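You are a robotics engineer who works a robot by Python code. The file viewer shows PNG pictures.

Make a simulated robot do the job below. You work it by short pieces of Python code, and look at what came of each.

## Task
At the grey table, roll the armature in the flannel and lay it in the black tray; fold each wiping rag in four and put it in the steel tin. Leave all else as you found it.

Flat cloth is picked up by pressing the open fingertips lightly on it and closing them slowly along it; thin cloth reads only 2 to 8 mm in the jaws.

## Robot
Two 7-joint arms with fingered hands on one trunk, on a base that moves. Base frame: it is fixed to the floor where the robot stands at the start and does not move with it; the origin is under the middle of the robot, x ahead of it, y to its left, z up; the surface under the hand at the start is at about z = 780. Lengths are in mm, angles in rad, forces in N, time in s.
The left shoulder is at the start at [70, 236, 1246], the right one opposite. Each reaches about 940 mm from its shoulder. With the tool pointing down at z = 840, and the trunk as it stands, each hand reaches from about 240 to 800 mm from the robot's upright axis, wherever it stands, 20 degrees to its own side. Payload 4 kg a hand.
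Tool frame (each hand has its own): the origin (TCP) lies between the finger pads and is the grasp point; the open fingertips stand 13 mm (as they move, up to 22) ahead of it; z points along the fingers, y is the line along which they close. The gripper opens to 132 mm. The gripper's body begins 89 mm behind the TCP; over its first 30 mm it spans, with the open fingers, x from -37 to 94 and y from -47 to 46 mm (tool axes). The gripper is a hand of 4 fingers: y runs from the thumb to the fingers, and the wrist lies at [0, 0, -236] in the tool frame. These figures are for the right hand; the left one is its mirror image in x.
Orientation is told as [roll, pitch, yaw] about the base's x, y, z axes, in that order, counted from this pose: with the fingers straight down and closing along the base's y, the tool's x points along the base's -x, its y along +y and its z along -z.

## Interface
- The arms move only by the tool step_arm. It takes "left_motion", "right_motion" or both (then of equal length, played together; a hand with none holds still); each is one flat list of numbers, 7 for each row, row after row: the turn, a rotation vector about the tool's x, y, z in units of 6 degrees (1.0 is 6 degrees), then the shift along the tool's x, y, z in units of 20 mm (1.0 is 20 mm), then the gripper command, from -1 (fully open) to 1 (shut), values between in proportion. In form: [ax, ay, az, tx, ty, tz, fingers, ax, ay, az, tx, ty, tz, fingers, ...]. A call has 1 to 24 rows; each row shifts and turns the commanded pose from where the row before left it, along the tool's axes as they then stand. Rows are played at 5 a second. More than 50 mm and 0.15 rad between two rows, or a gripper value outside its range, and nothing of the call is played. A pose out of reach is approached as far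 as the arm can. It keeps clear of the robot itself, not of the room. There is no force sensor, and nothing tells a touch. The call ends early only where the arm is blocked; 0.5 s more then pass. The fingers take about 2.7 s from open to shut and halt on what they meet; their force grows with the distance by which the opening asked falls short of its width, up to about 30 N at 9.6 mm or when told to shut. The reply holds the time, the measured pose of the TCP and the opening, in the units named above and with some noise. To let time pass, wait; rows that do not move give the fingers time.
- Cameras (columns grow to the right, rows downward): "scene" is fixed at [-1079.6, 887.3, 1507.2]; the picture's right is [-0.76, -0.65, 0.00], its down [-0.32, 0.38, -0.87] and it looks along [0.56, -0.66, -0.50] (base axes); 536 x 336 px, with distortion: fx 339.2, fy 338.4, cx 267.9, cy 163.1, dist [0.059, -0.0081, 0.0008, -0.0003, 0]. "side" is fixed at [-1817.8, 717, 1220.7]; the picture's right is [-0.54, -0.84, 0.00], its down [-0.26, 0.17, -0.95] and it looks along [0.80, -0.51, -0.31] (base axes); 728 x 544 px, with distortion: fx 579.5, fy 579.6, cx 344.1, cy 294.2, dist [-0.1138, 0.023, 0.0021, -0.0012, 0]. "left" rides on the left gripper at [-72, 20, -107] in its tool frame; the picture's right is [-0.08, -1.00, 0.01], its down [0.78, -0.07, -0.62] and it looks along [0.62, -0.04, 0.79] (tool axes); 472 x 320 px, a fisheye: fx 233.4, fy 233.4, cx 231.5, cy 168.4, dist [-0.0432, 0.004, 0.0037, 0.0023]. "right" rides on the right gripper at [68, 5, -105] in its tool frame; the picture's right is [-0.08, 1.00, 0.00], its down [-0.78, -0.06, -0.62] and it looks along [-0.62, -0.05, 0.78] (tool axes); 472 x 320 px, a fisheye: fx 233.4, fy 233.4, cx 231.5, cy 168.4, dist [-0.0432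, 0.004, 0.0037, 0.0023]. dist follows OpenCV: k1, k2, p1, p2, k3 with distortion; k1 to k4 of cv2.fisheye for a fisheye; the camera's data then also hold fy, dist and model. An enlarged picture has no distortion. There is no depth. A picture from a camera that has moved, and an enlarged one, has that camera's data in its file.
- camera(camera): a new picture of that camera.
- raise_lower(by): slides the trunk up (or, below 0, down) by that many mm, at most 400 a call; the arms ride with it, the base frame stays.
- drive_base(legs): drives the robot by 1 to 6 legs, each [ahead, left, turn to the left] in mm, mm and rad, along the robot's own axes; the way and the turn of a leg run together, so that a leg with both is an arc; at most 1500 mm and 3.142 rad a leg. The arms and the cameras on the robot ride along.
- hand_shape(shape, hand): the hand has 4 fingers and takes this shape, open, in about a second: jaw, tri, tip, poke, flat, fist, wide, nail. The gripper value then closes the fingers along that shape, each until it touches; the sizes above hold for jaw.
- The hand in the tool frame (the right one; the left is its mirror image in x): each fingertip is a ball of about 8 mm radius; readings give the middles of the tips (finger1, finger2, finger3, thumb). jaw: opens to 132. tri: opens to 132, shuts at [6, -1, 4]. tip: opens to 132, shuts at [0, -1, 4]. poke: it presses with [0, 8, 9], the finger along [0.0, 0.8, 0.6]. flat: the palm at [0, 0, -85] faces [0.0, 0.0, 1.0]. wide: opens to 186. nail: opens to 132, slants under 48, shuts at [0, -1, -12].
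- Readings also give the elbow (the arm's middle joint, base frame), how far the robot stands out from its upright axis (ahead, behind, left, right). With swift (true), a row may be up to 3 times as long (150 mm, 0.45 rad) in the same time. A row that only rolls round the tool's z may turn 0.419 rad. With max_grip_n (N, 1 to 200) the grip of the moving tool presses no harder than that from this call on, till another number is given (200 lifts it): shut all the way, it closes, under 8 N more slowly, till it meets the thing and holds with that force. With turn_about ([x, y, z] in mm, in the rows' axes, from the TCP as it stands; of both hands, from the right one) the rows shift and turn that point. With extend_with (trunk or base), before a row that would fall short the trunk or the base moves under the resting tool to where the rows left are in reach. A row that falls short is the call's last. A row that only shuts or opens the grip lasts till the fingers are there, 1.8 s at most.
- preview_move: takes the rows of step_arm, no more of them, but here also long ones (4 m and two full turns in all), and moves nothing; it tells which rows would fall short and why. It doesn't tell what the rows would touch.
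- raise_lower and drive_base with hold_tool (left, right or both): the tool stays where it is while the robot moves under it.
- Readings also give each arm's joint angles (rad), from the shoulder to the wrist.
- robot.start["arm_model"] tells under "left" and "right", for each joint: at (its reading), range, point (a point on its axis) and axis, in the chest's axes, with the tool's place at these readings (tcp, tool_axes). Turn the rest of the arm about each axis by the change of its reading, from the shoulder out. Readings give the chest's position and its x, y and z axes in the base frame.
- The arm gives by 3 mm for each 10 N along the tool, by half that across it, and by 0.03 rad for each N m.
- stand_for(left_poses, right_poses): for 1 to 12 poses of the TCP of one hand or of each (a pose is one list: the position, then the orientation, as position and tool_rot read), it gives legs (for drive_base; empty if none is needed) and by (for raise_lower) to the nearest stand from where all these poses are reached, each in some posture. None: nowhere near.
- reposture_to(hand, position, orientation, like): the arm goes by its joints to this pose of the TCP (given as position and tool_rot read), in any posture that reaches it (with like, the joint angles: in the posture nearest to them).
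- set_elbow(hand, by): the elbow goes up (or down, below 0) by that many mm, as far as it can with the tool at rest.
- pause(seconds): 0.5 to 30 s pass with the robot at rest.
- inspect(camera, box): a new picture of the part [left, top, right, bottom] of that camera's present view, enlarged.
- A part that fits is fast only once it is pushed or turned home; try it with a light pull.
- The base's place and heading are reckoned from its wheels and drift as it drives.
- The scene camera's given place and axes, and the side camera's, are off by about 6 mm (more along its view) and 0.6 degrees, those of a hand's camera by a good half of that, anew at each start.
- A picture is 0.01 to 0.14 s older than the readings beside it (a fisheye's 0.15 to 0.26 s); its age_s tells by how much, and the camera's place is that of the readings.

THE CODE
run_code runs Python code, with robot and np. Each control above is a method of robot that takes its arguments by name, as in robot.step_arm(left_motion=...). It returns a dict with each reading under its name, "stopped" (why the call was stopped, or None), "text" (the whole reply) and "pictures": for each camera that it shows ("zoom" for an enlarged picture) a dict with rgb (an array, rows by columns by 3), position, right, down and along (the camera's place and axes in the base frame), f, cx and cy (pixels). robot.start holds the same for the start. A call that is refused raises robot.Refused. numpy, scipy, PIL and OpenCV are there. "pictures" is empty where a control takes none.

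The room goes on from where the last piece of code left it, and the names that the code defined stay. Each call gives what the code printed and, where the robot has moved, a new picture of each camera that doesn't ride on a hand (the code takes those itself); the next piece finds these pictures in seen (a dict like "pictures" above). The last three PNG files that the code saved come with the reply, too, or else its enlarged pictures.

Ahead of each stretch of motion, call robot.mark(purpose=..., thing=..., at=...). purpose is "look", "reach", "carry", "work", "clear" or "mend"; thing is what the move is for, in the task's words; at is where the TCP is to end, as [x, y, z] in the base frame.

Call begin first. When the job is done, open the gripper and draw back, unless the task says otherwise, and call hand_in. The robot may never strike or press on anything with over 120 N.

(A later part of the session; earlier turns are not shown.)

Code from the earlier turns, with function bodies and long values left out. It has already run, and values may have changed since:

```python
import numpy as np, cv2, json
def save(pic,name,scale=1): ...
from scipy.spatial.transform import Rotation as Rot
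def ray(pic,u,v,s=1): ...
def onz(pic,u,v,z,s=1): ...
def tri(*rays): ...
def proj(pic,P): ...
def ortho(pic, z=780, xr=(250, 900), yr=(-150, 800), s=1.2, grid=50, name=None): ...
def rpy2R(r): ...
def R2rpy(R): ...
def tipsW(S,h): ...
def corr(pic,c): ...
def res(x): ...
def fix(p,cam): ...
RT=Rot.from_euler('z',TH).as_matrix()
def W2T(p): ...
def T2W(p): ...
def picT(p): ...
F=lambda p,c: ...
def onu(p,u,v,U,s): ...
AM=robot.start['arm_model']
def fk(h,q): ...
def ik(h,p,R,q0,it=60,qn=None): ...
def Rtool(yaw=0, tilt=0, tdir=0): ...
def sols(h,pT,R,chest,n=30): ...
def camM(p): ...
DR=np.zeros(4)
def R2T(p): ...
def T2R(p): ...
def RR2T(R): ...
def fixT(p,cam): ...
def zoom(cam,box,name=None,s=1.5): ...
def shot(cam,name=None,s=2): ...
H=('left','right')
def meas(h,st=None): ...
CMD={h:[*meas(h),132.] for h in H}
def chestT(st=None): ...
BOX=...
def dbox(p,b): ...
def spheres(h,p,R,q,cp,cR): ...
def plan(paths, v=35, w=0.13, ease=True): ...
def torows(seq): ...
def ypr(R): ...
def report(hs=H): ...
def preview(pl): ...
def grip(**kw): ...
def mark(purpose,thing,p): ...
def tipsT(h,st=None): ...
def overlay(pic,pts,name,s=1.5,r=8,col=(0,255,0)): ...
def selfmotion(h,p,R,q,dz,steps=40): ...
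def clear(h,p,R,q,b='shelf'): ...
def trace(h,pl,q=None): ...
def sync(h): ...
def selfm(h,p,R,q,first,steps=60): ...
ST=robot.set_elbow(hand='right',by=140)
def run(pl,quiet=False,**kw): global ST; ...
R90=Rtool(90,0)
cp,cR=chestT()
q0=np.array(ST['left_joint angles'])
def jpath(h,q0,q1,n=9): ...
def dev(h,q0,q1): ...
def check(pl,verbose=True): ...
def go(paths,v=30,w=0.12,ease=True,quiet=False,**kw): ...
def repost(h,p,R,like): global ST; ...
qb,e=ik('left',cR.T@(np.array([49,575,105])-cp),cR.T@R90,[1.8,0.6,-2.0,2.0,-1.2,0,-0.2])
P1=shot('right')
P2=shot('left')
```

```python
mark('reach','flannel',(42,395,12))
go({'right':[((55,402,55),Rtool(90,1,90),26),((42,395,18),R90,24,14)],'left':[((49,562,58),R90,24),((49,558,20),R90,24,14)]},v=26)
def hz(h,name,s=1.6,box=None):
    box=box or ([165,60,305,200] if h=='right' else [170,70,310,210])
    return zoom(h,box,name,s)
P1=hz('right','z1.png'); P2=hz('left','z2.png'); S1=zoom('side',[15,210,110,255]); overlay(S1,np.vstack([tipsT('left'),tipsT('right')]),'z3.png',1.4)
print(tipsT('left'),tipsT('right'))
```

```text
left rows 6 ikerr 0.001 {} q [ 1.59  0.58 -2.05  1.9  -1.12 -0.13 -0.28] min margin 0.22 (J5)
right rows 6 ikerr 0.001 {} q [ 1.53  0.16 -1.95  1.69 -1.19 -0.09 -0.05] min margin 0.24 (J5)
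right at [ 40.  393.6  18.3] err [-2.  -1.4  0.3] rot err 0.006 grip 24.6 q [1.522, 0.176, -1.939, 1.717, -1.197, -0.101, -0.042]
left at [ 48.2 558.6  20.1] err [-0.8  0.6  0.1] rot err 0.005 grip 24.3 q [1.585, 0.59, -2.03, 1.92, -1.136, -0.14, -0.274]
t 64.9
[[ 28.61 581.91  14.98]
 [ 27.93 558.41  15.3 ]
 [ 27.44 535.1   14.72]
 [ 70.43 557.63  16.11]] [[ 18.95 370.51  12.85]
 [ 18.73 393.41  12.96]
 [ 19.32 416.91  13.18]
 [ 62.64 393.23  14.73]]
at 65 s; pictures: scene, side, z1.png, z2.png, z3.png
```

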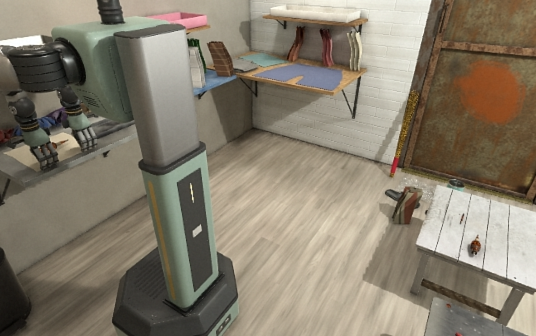

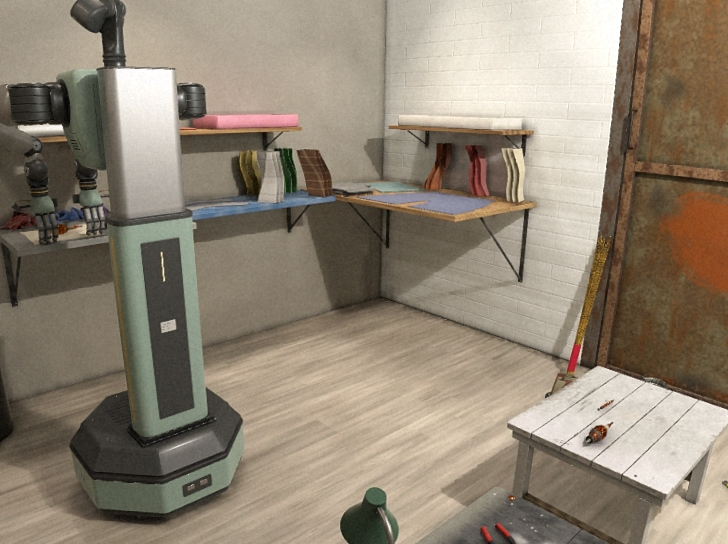

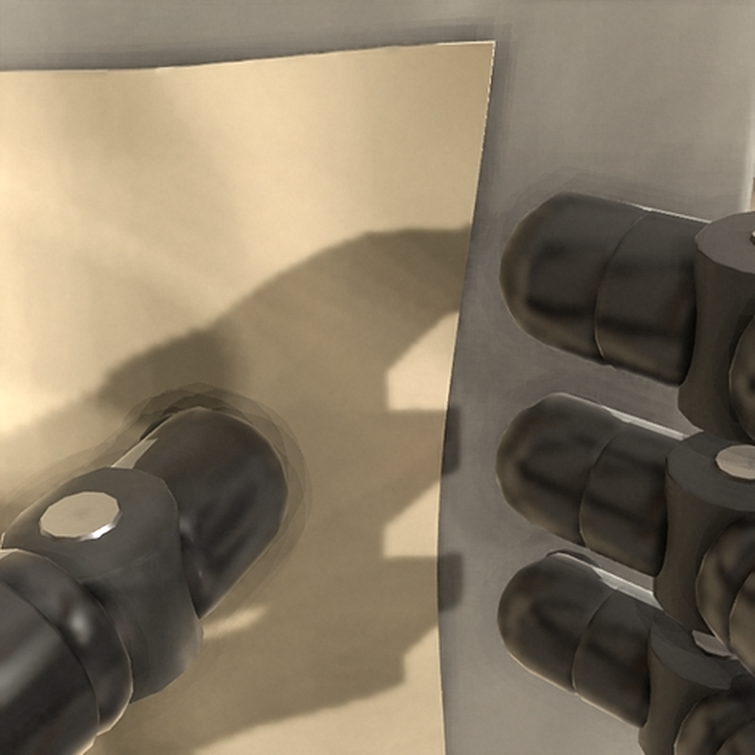

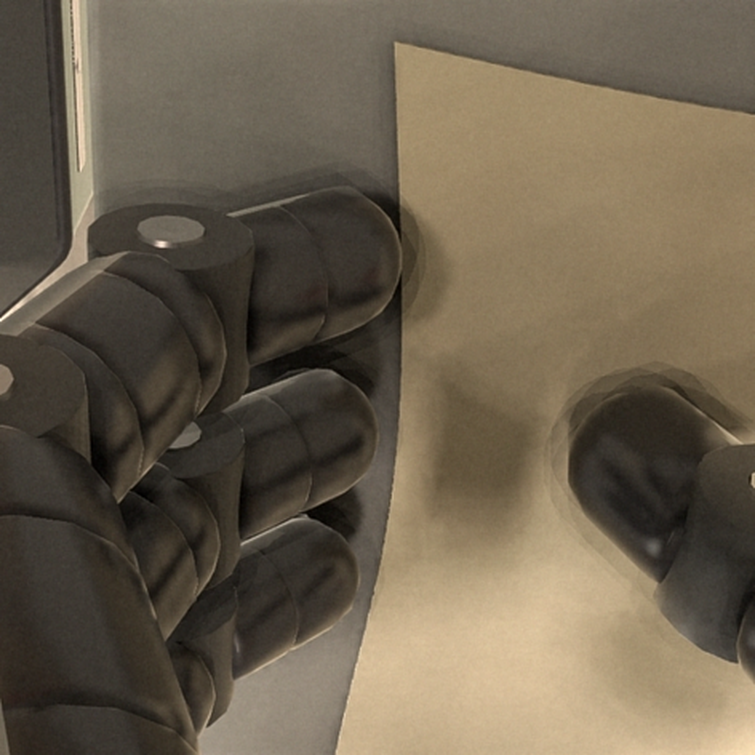

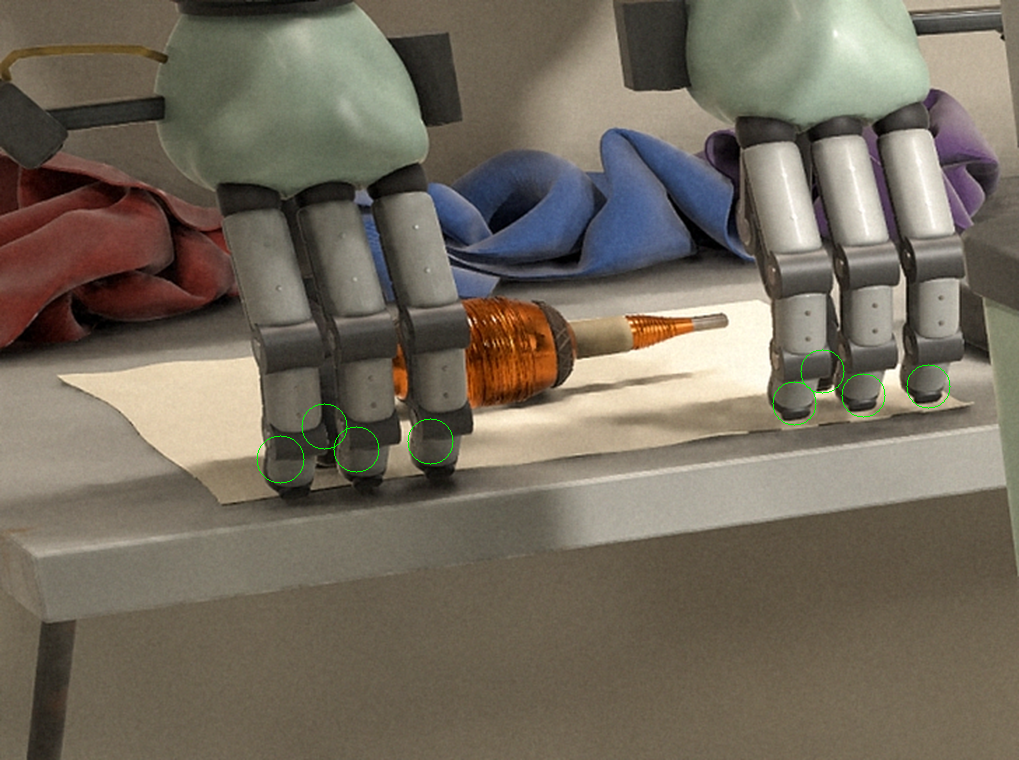

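```python
go({'right':[((44,395,9.5),R90,24,5)],'left':[((49,558,15.5),R90,24,5)]},ease=False,quiet=True); report()
print(ST['left_fingertips'],ST['right_fingertips'])
P1=hz('right','z1.png',1.2); P2=hz('left','z2.png',1.2)
```

```text
left at [ 49.1 558.2  18.9] err [0.1 0.2 3.4] rot err 0.006 grip 25.2 q [1.581, 0.588, -2.03, 1.915, -1.133, -0.147, -0.278]
right at [ 42.  394.1  11.7] err [-2.  -0.9  2.2] rot err 0.006 grip 25.5 q [1.51, 0.171, -1.948, 1.693, -1.187, -0.106, -0.058]
[[-23.3, 19.6, 5.0], [0.2, 20.3, 4.8], [23.5, 20.8, 5.5], [0.2, -21.5, 3.3]] [[23.3, 20.4, 4.7], [0.2, 21.3, 5.4], [-23.3, 20.7, 5.3], [0.5, -22.2, 3.0]]
at 66 s; pictures: scene, side, z1.png, z2.png
```

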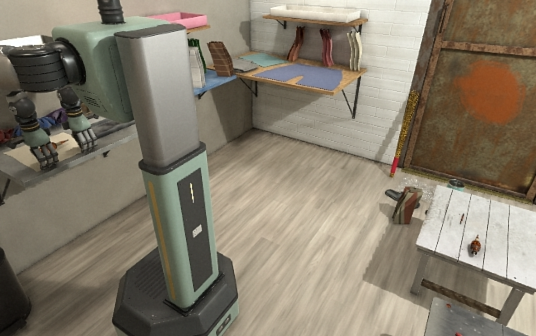

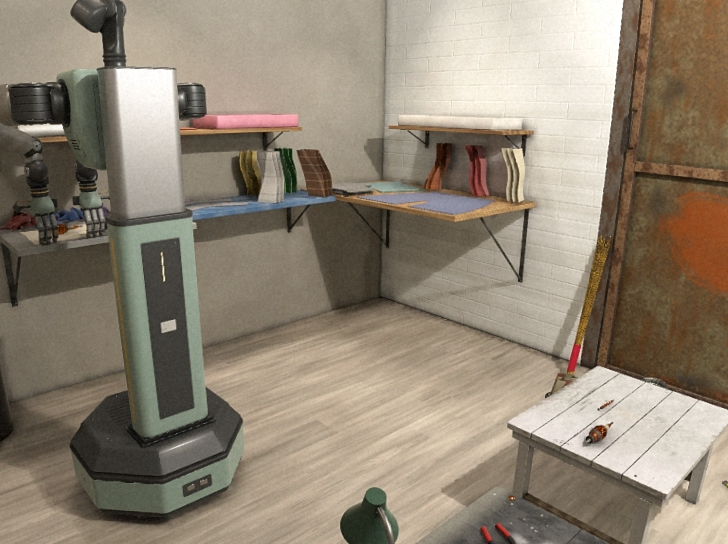

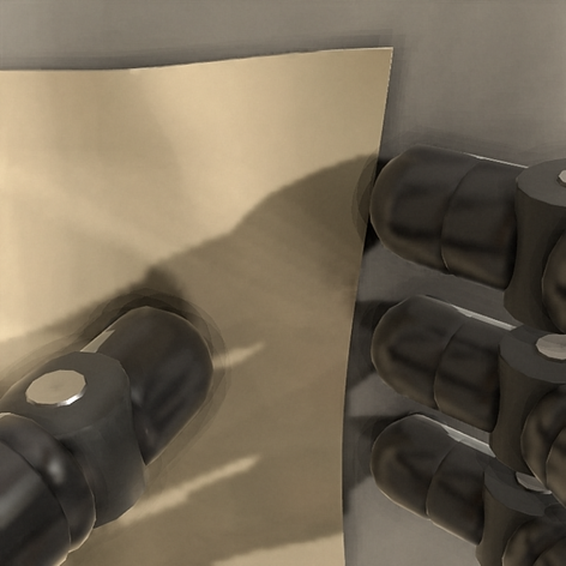

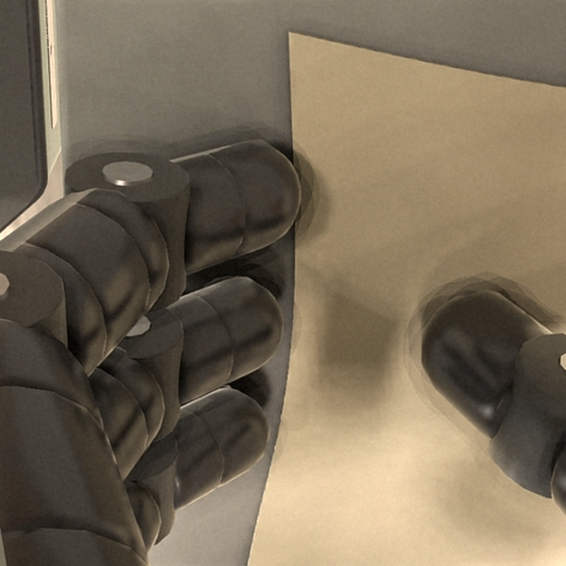

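```python
def steps(paths):
    # explicit rows: hand -> list of (p,R,g)
    pl={}
    for h,ws in paths.items():
        s=[tuple(CMD[h])]
        for p,R,g in ws: s.append((np.array(p,float) if p is not None else s[-1][0],R if R is not None else s[-1][1],g if g is not None else s[-1][2]))
        pl[h]=s
    return pl
gs=[20,16,12,8,4,0,0,0]
pl=steps({'right':[((44+(24-g)*0.4,395,9.7),R90,g) for g in gs],'left':[((49+(24-g)*0.4,558,17),R90,g) for g in gs]})
run(pl); print(ST['left_fingertips'],ST['right_fingertips'])
P1=hz('right','z1.png',1.5); P2=hz('left','z2.png',1.5); S1=zoom('side',[15,210,110,255],'z3.png',1.3)
```

```text
right at [ 51.5 394.3  12.8] err [-2.1 -0.7  3.1] rot err 0.008 grip 0.0 q [1.515, 0.169, -1.944, 1.663, -1.187, -0.087, -0.084]
left at [ 57.5 557.9  20.9] err [-1.1 -0.1  3.9] rot err 0.005 grip 0.0 q [1.604, 0.572, -2.051, 1.888, -1.115, -0.113, -0.29]
t 67.8
[[-23.1, 0.7, 4.6], [0.2, 6.5, 6.7], [22.9, 0.6, 4.8], [-0.3, -5.2, 4.2]] [[23.0, 1.3, 4.4], [-0.2, 7.0, 5.6], [-22.6, 0.1, 4.7], [-0.1, -5.5, 3.9]]
at 68 s; pictures: scene, side, z1.png, z2.png, z3.png
```

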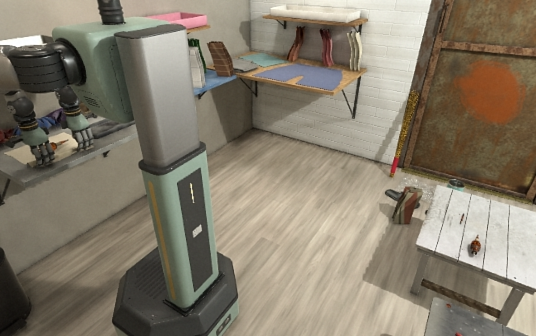

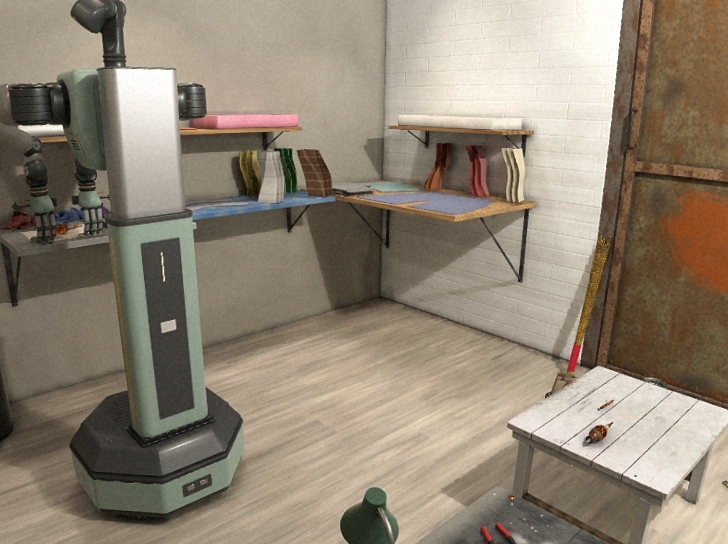

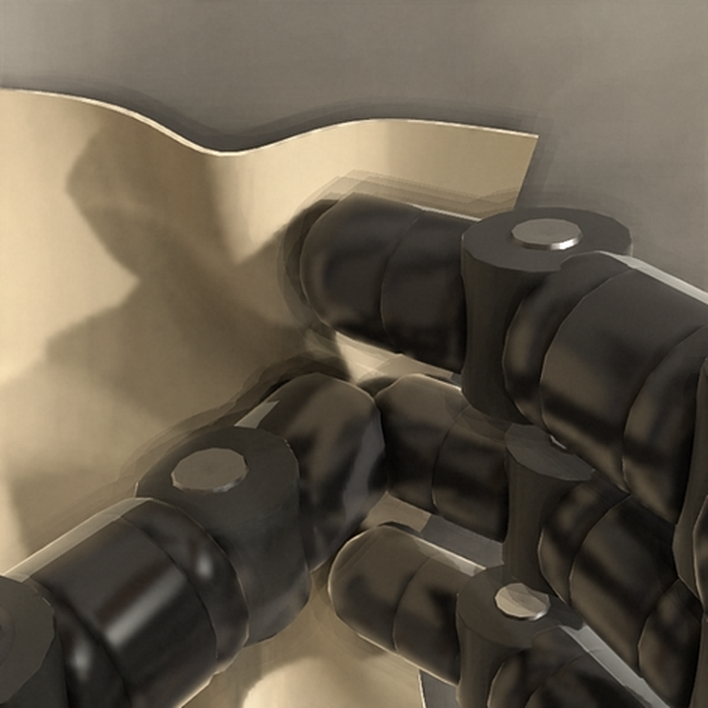

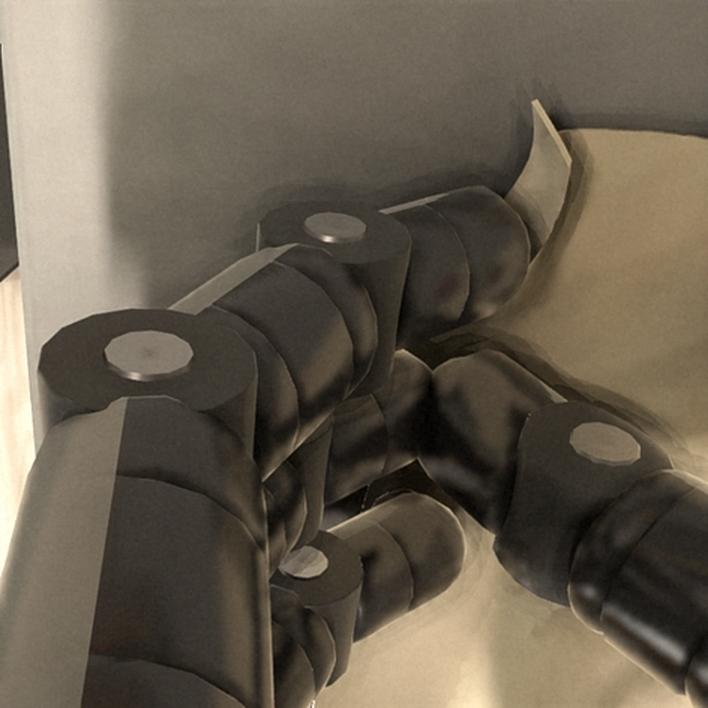

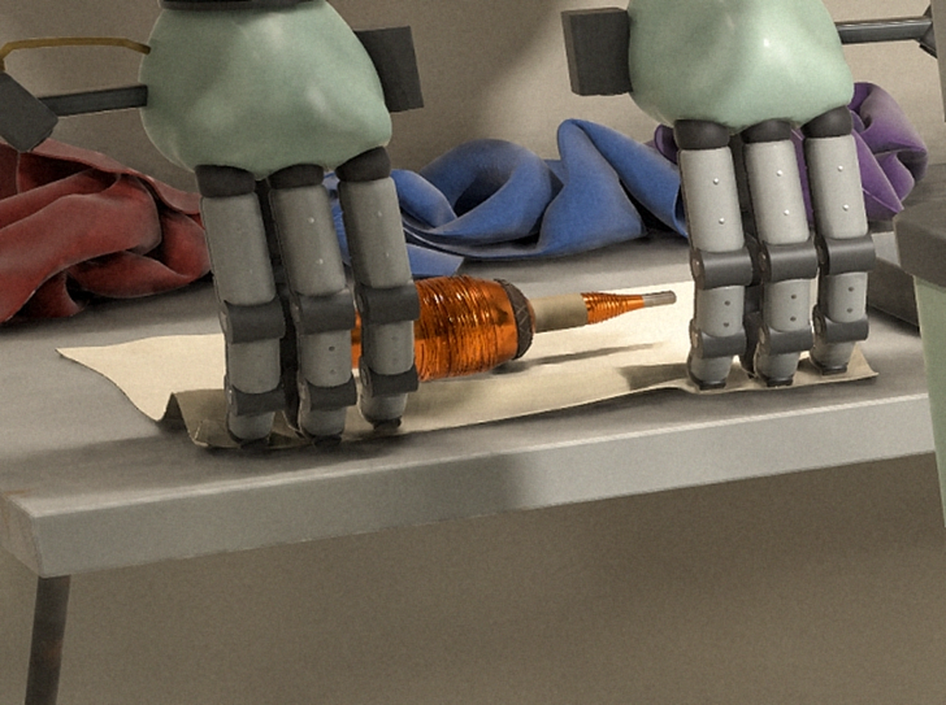

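```python
OFF={'left':np.array([0,2.0,5.6]),'right':np.array([0,0,-1.6])}   # told minus true
mark('mend','flannel',(64,395,13))
Rp=Rtool(90,0)
pl=steps({'right':[((54,395,20),None,0),((56,395,28),None,10),((59,395,33),None,22),((62,395,35),None,34),((64,395,35),None,46)],
          'left':[((59,558,27),None,0),((62,558,35),None,10),((65,558,40),None,22),((68,558,42),None,34),((70,558,42),None,46)]})
run(pl); print(ST['left_fingertips'],ST['right_fingertips'])
P1=zoom('right',[140,40,340,220],'z1.png',1.5); P2=zoom('left',[140,40,340,220],'z2.png',1.5); S1=zoom('scene',[5,130,95,180],'z3.png',2)
```

```text
right at [ 62.5 394.6  36.1] err [-1.5 -0.4  1.1] rot err 0.003 grip 15.0 q [1.557, 0.169, -1.916, 1.663, -1.225, -0.049, -0.082]
left at [ 69.5 558.5  42.2] err [-0.5  0.5  0.2] rot err 0.005 grip 6.6 q [1.644, 0.578, -2.025, 1.885, -1.152, -0.068, -0.291]
t 69.3
[[-23.5, 12.3, 5.0], [-0.5, 10.9, 6.1], [23.1, 10.7, 5.2], [0.1, -18.3, 4.5]] [[23.6, 15.8, 5.4], [0.3, 17.5, 4.9], [-22.6, 15.2, 4.7], [0.1, -16.6, 3.7]]
at 70 s; pictures: scene, side, z1.png, z2.png, z3.png
```

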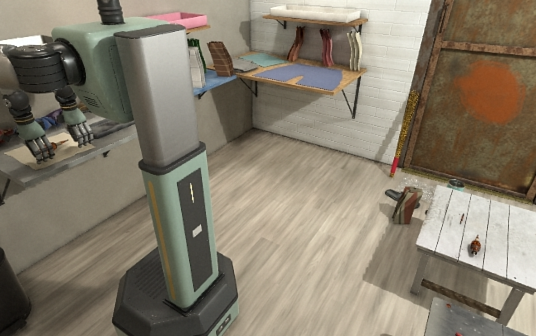

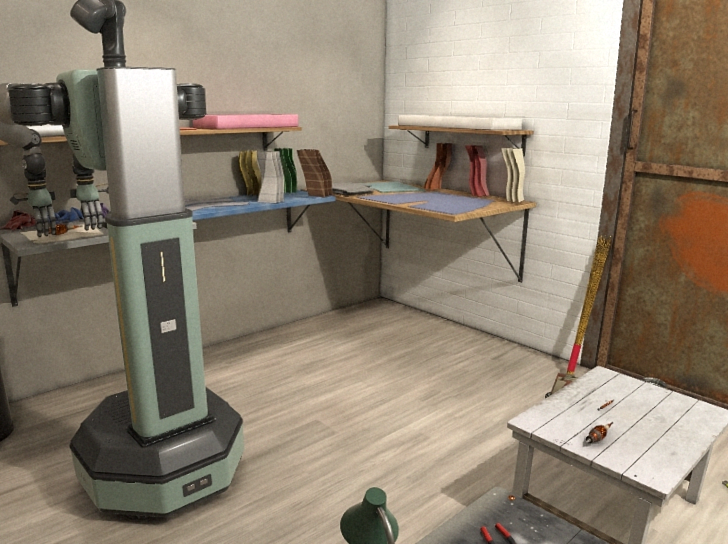

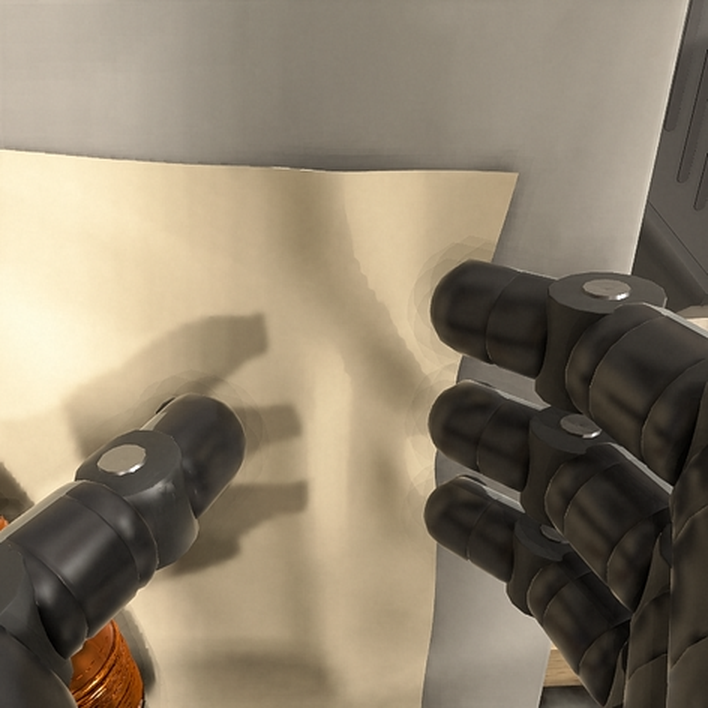

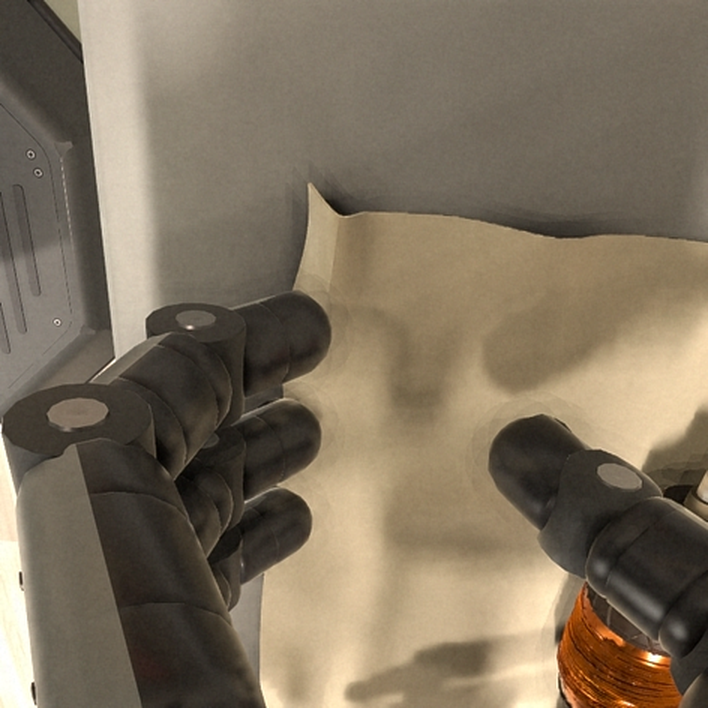

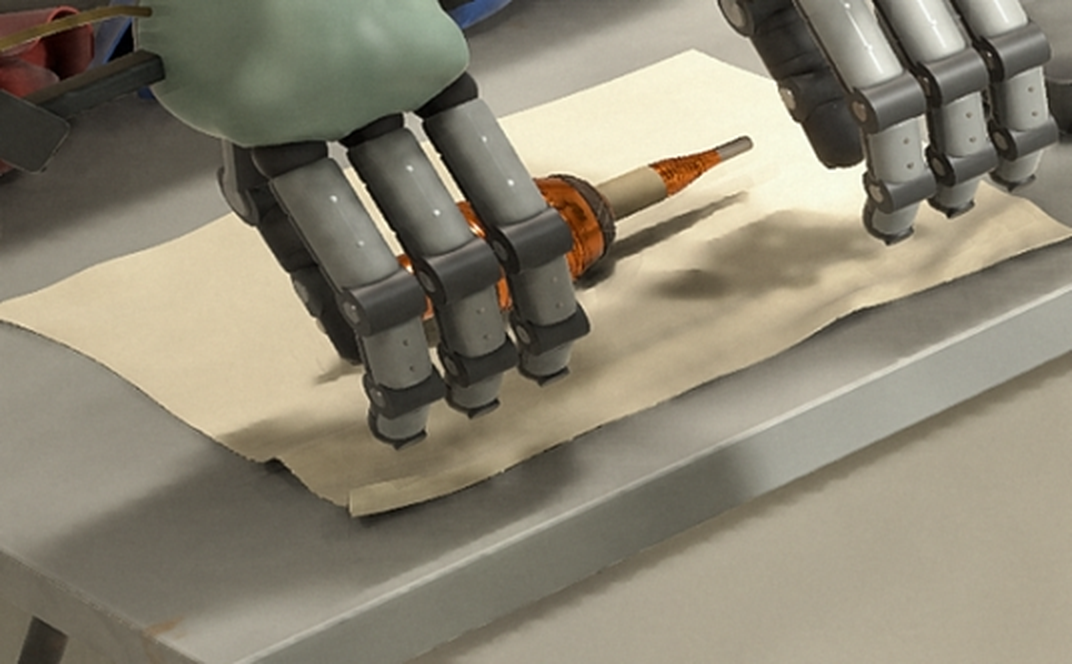

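```python
print(onz(P1,436,470,0,1.5),onz(P1,455,385,0,1.5),onz(P1,518,173,0,1.5),onz(P2,264,590,8,1.5),onz(P2,294,285,12,1.5))
Rp=Rtool(90,1.8,180)
mark('reach','flannel',(70,395,13))
go({'right':[((70,395,20),Rp,38,10),((70,395,10.8),Rp,38,5)],'left':[((75,556,27),Rp,38,10),((75,556,18),Rp,38,5)]},quiet=True); report()
P1=hz('right','z1.png',1.2); P2=hz('left','z2.png',1.2); print(tipsT('left'),tipsT('right'))
```

```text
[ 36.26 426.85   0.  ] [ 32.55 402.43   0.  ] [ 22.61 357.17   0.  ] [ 39.35 487.14   8.  ] [ 42.94 581.35  12.  ]
left at [ 74.6 556.5  19.9] err [-0.4  0.5  1.9] rot err 0.005 grip 39.0 q [1.599, 0.541, -2.037, 1.801, -1.133, -0.056, -0.333]
right at [ 68.7 394.1  12.2] err [-1.3 -0.9  1.4] rot err 0.002 grip 38.7 q [1.513, 0.15, -1.941, 1.573, -1.197, -0.03, -0.148]
[[ 47.17 579.1   15.71]
 [ 47.38 556.6   15.61]
 [ 46.69 534.    15.72]
 [102.49 556.93  15.57]] [[ 40.77 370.74   7.51]
 [ 41.77 393.45   7.73]
 [ 42.16 416.85   7.98]
 [ 98.11 394.08   8.39]]
at 71 s; pictures: scene, side, z1.png, z2.png
```

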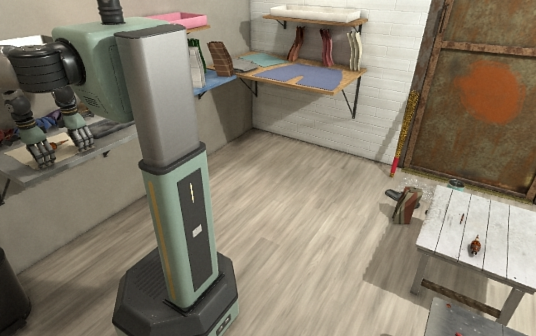

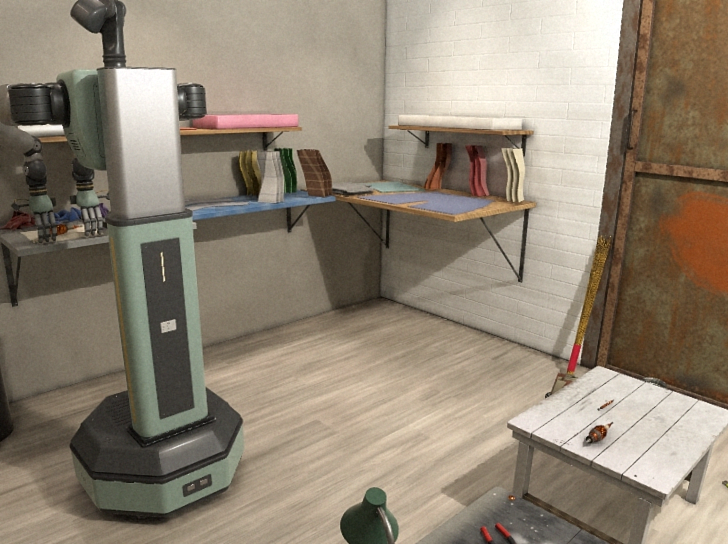

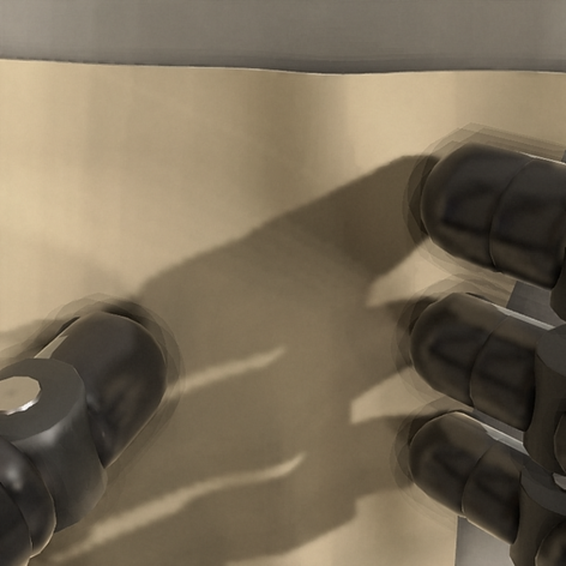

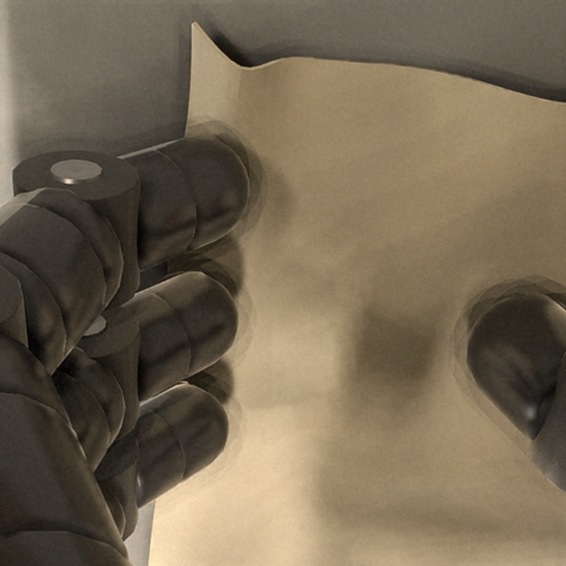

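```python
gs=[33,28,23,18,13,8,4,0,0]
pl=steps({'right':[((70+(38-g)*0.45,395,10.8),Rp,g) for g in gs],'left':[((75+(38-g)*0.45,556,18.2),Rp,g) for g in gs]})
run(pl); print(ST['left_fingertips'],ST['right_fingertips'])
P1=hz('right','z1.png',1.3); P2=hz('left','z2.png',1.3); S1=zoom('scene',[5,130,95,180],'z3.png',2)
```

```text
right at [ 85.7 394.2  13. ] err [-1.4 -0.8  2.2] rot err 0.004 grip 0.0 q [1.517, 0.136, -1.943, 1.504, -1.196, 0.002, -0.199]
left at [ 92.1 555.7  21.5] err [-0.  -0.3  3.3] rot err 0.003 grip 0.0 q [1.599, 0.52, -2.032, 1.733, -1.134, -0.021, -0.374]
t 74.2
[[-22.7, -14.3, -2.6], [0.0, 11.8, 8.4], [22.8, -14.7, -3.9], [-0.2, 2.8, 1.1]] [[23.1, -8.7, -2.2], [0.4, 12.2, 6.8], [-22.6, -8.2, -1.3], [-0.6, 5.3, -2.9]]
at 75 s; pictures: scene, side, z1.png, z2.png, z3.png
```

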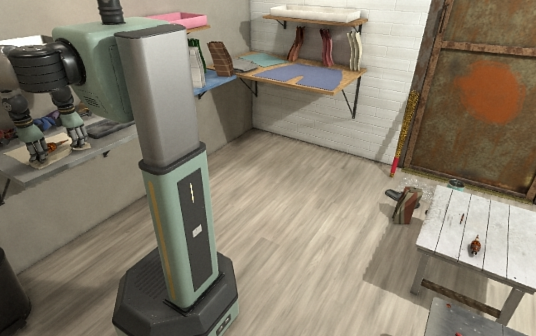

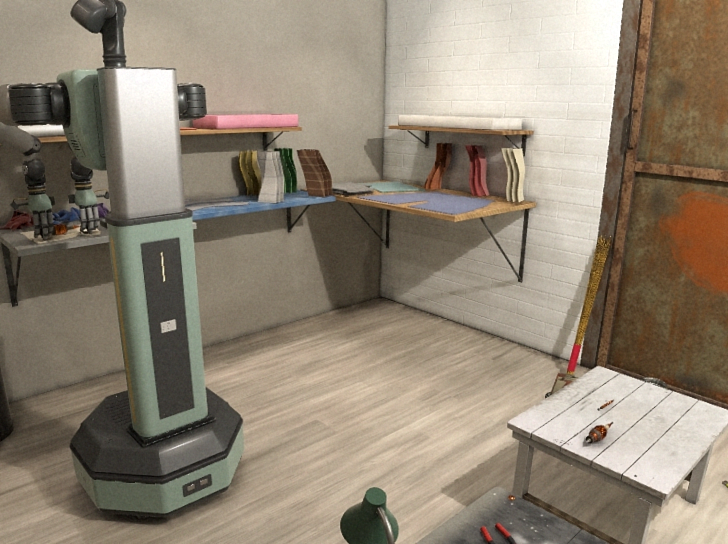

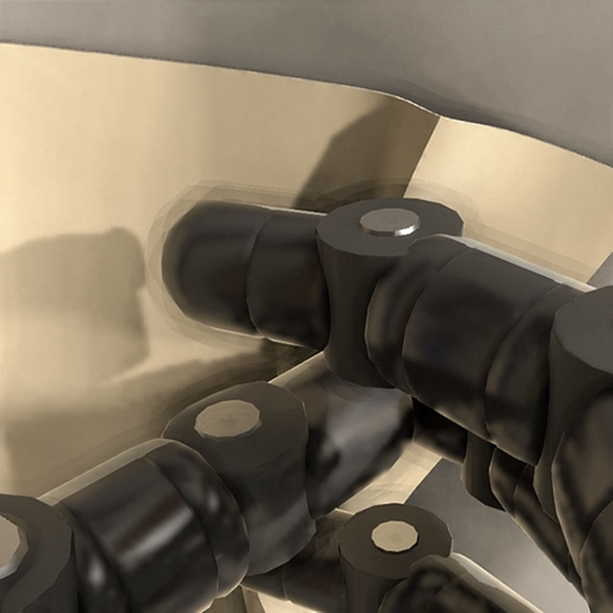

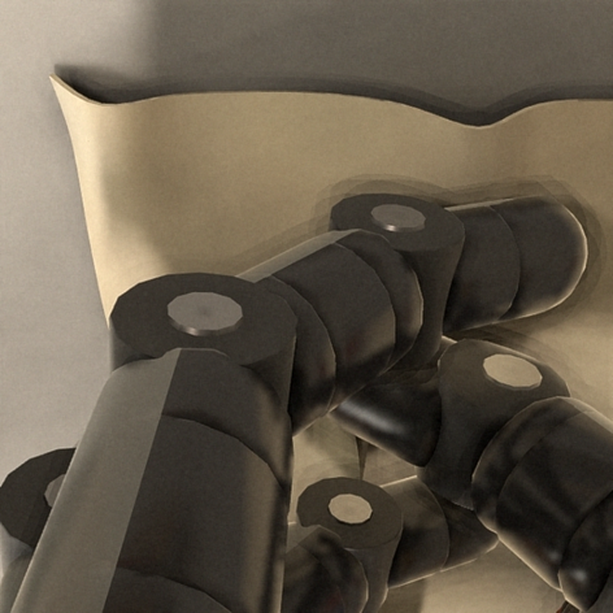

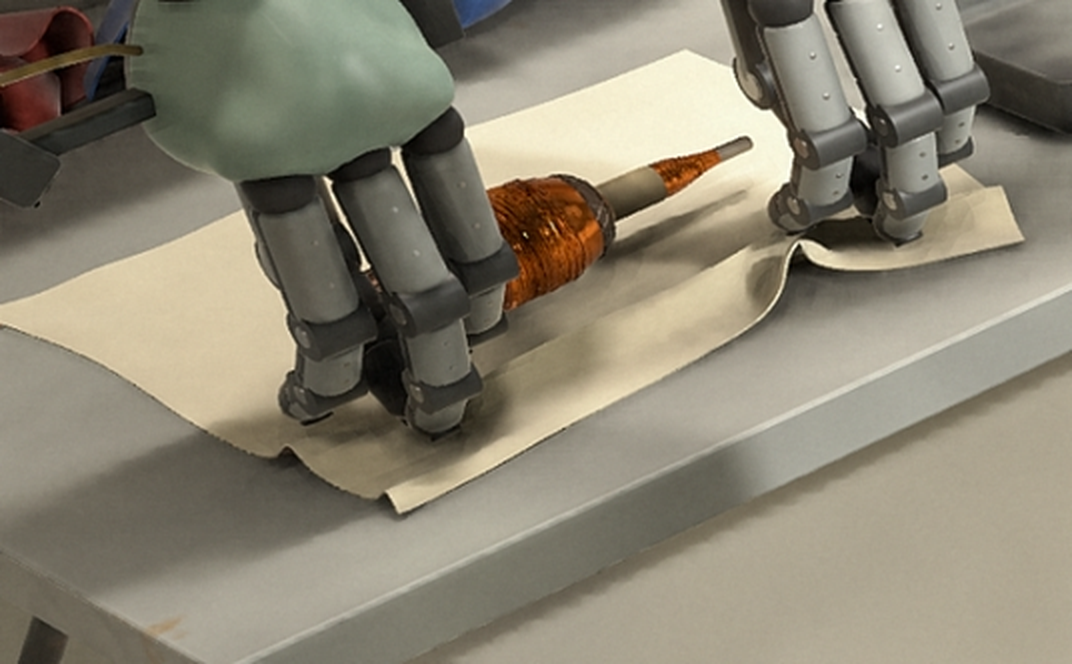

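```python
S1=zoom('side',[25,222,65,250],'z1.png',1.3); S2=zoom('side',[70,216,110,244],'z2.png',1.3); P1=zoom('right',[150,110,320,250],'z3.png',1.6)
```

```text
at 75 s; pictures: z1.png, z2.png, z3.png
```

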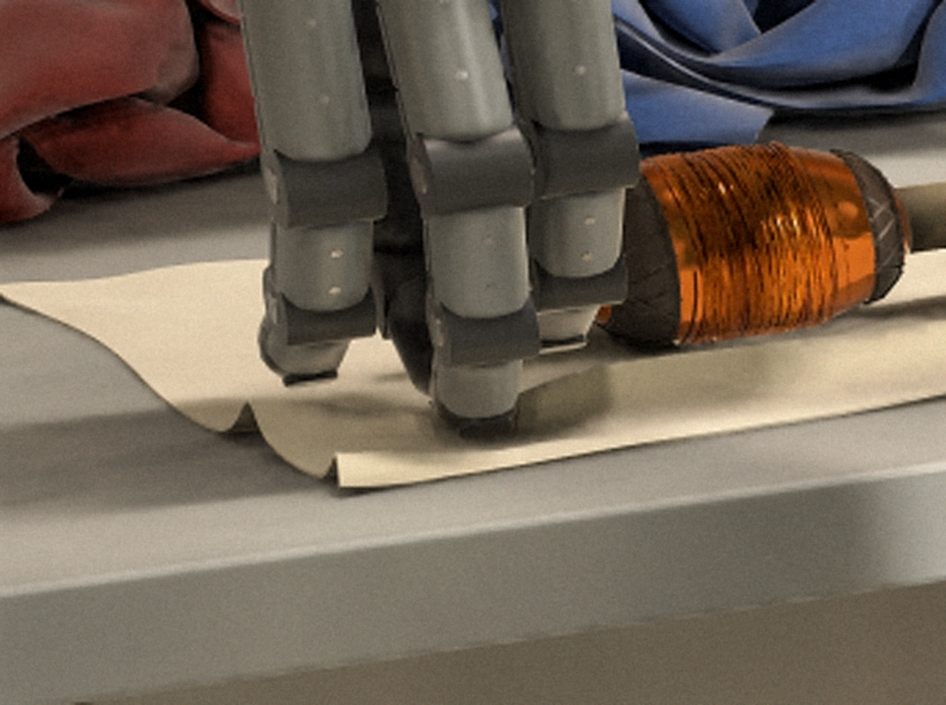

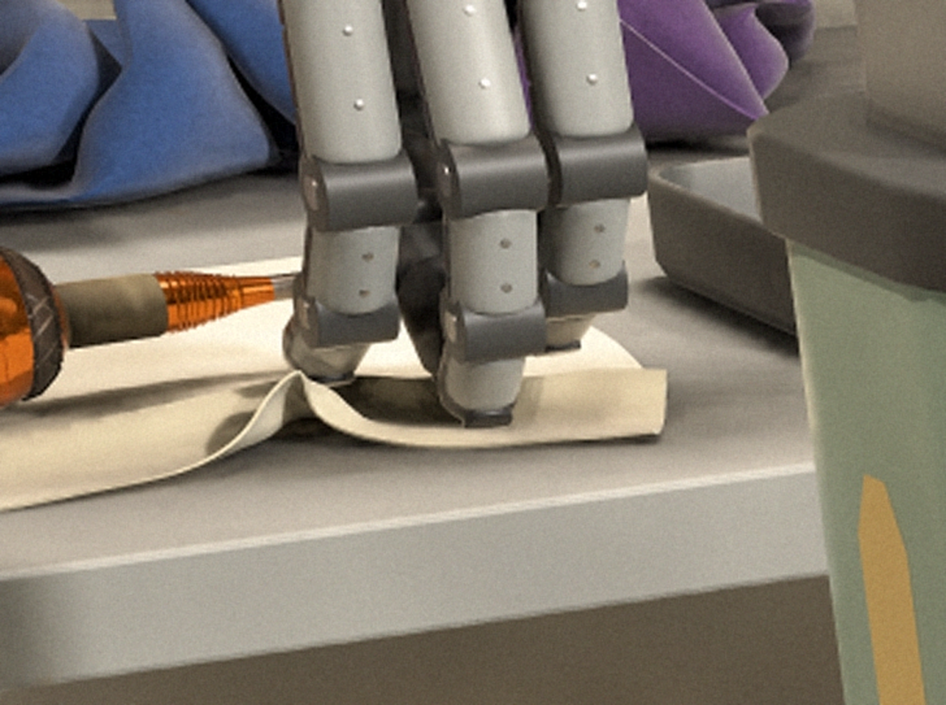

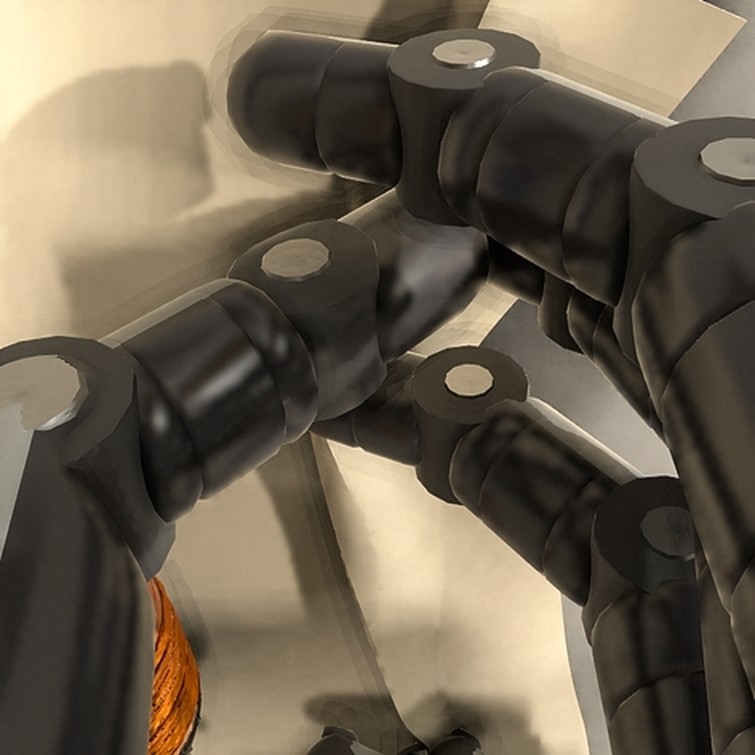

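```python
mark('work','flannel',(95,395,30))
go({'right':[((90,395,28),Rp,0,6)],'left':[((95,556,35),Rp,0,6)]},quiet=True); report(); print(ST['left_fingertips'],ST['right_fingertips'])
S1=zoom('side',[15,210,110,255],'z1.png',1.4); P1=zoom('right',[140,40,340,220],'z2.png',1.5); P2=zoom('left',[140,40,340,220],'z3.png',1.5)
```

```text
left at [ 94.4 557.   35.1] err [-0.6  1.   0.1] rot err 0.002 grip 0.0 q [1.621, 0.529, -2.019, 1.747, -1.157, -0.005, -0.367]
right at [ 88.8 394.   28.1] err [-1.2 -1.   0.1] rot err 0.003 grip 0.0 q [1.553, 0.14, -1.946, 1.525, -1.199, 0.028, -0.183]
[[-22.6, 2.9, 5.0], [-0.3, 9.0, 7.5], [23.4, 2.8, 4.8], [-0.3, -5.4, 3.7]] [[22.4, -13.9, -2.2], [-0.4, 14.5, 9.3], [-23.2, -13.2, -3.2], [-0.3, 5.4, -0.3]]
at 79 s; pictures: scene, side, z1.png, z2.png, z3.png
```

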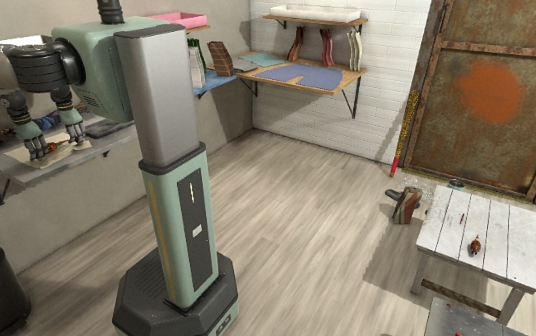

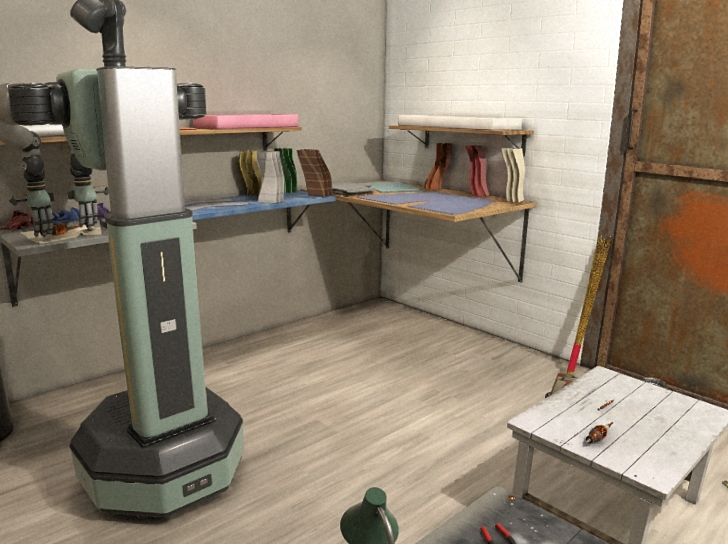

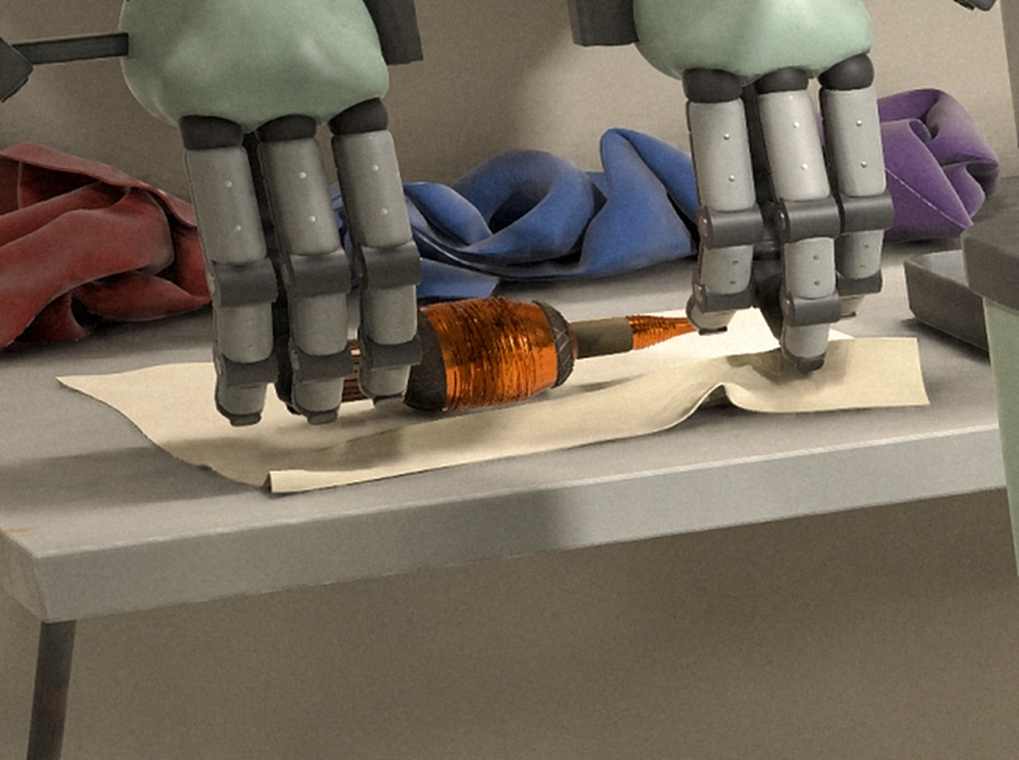

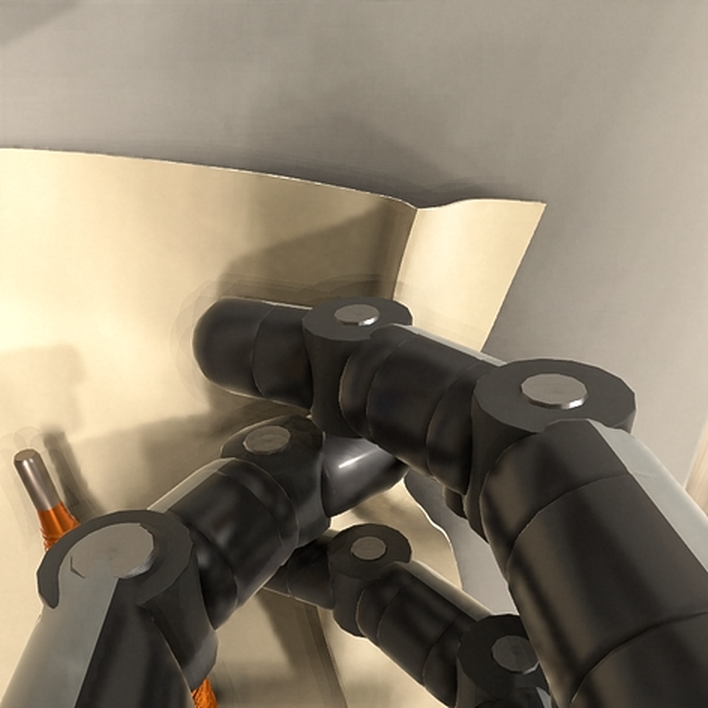

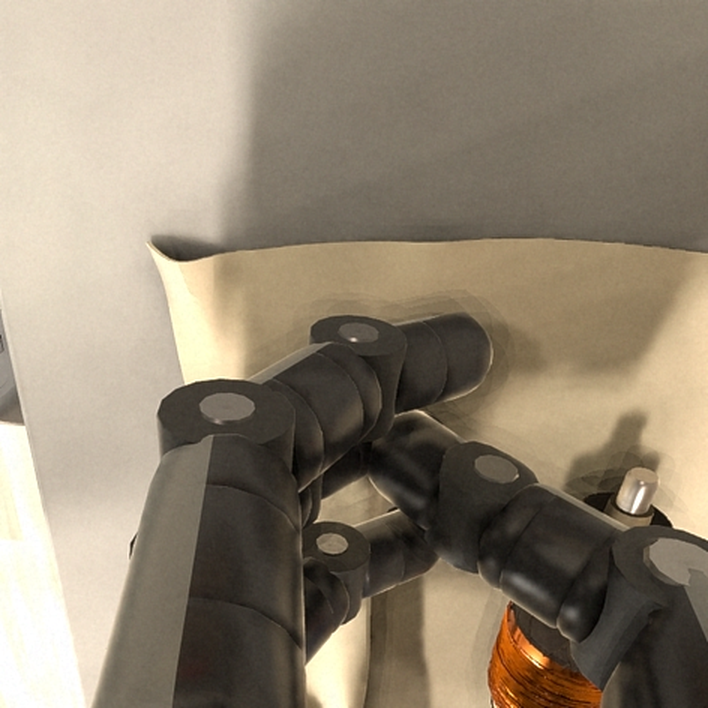

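```python
print(onz(P2,183,375,6,1.5),onz(P2,148,241,6,1.5),onz(P2,368,650,14,1.5))
mark('mend','flannel',(62,552,18))
grip(left=50)
Rq=Rtool(90,1.2,180)
go({'left':[((68,553,34),Rq,50,14),((62,552,26),Rq,50,8),((62,552,17.5),Rq,50,5)]},quiet=True); report(['left']); print(tipsT('left'))
P2=zoom('left',[140,40,340,220],'z3.png',1.5); S1=zoom('scene',[5,130,95,180],'z1.png',2)
```

```text
[ 43.01 556.35   6.  ] [ 37.21 585.52   6.  ] [ 95.36 476.75  14.  ]
left at [ 94.2 556.7  34.9] err [-0.8  0.7 -0.1] rot err 0.002 grip 49.2 q [1.621, 0.527, -2.019, 1.747, -1.157, -0.005, -0.365]
t 80.9
left at [ 62.5 552.   19.7] err [0.5 0.  2.2] rot err 0.006 grip 49.2 q [1.585, 0.546, -2.025, 1.847, -1.145, -0.094, -0.295]
[[ 29.52 574.71  14.65]
 [ 29.04 551.31  15.07]
 [ 29.04 529.02  14.28]
 [ 96.57 551.84  16.42]]
at 83 s; pictures: scene, side, z3.png, z1.png
```

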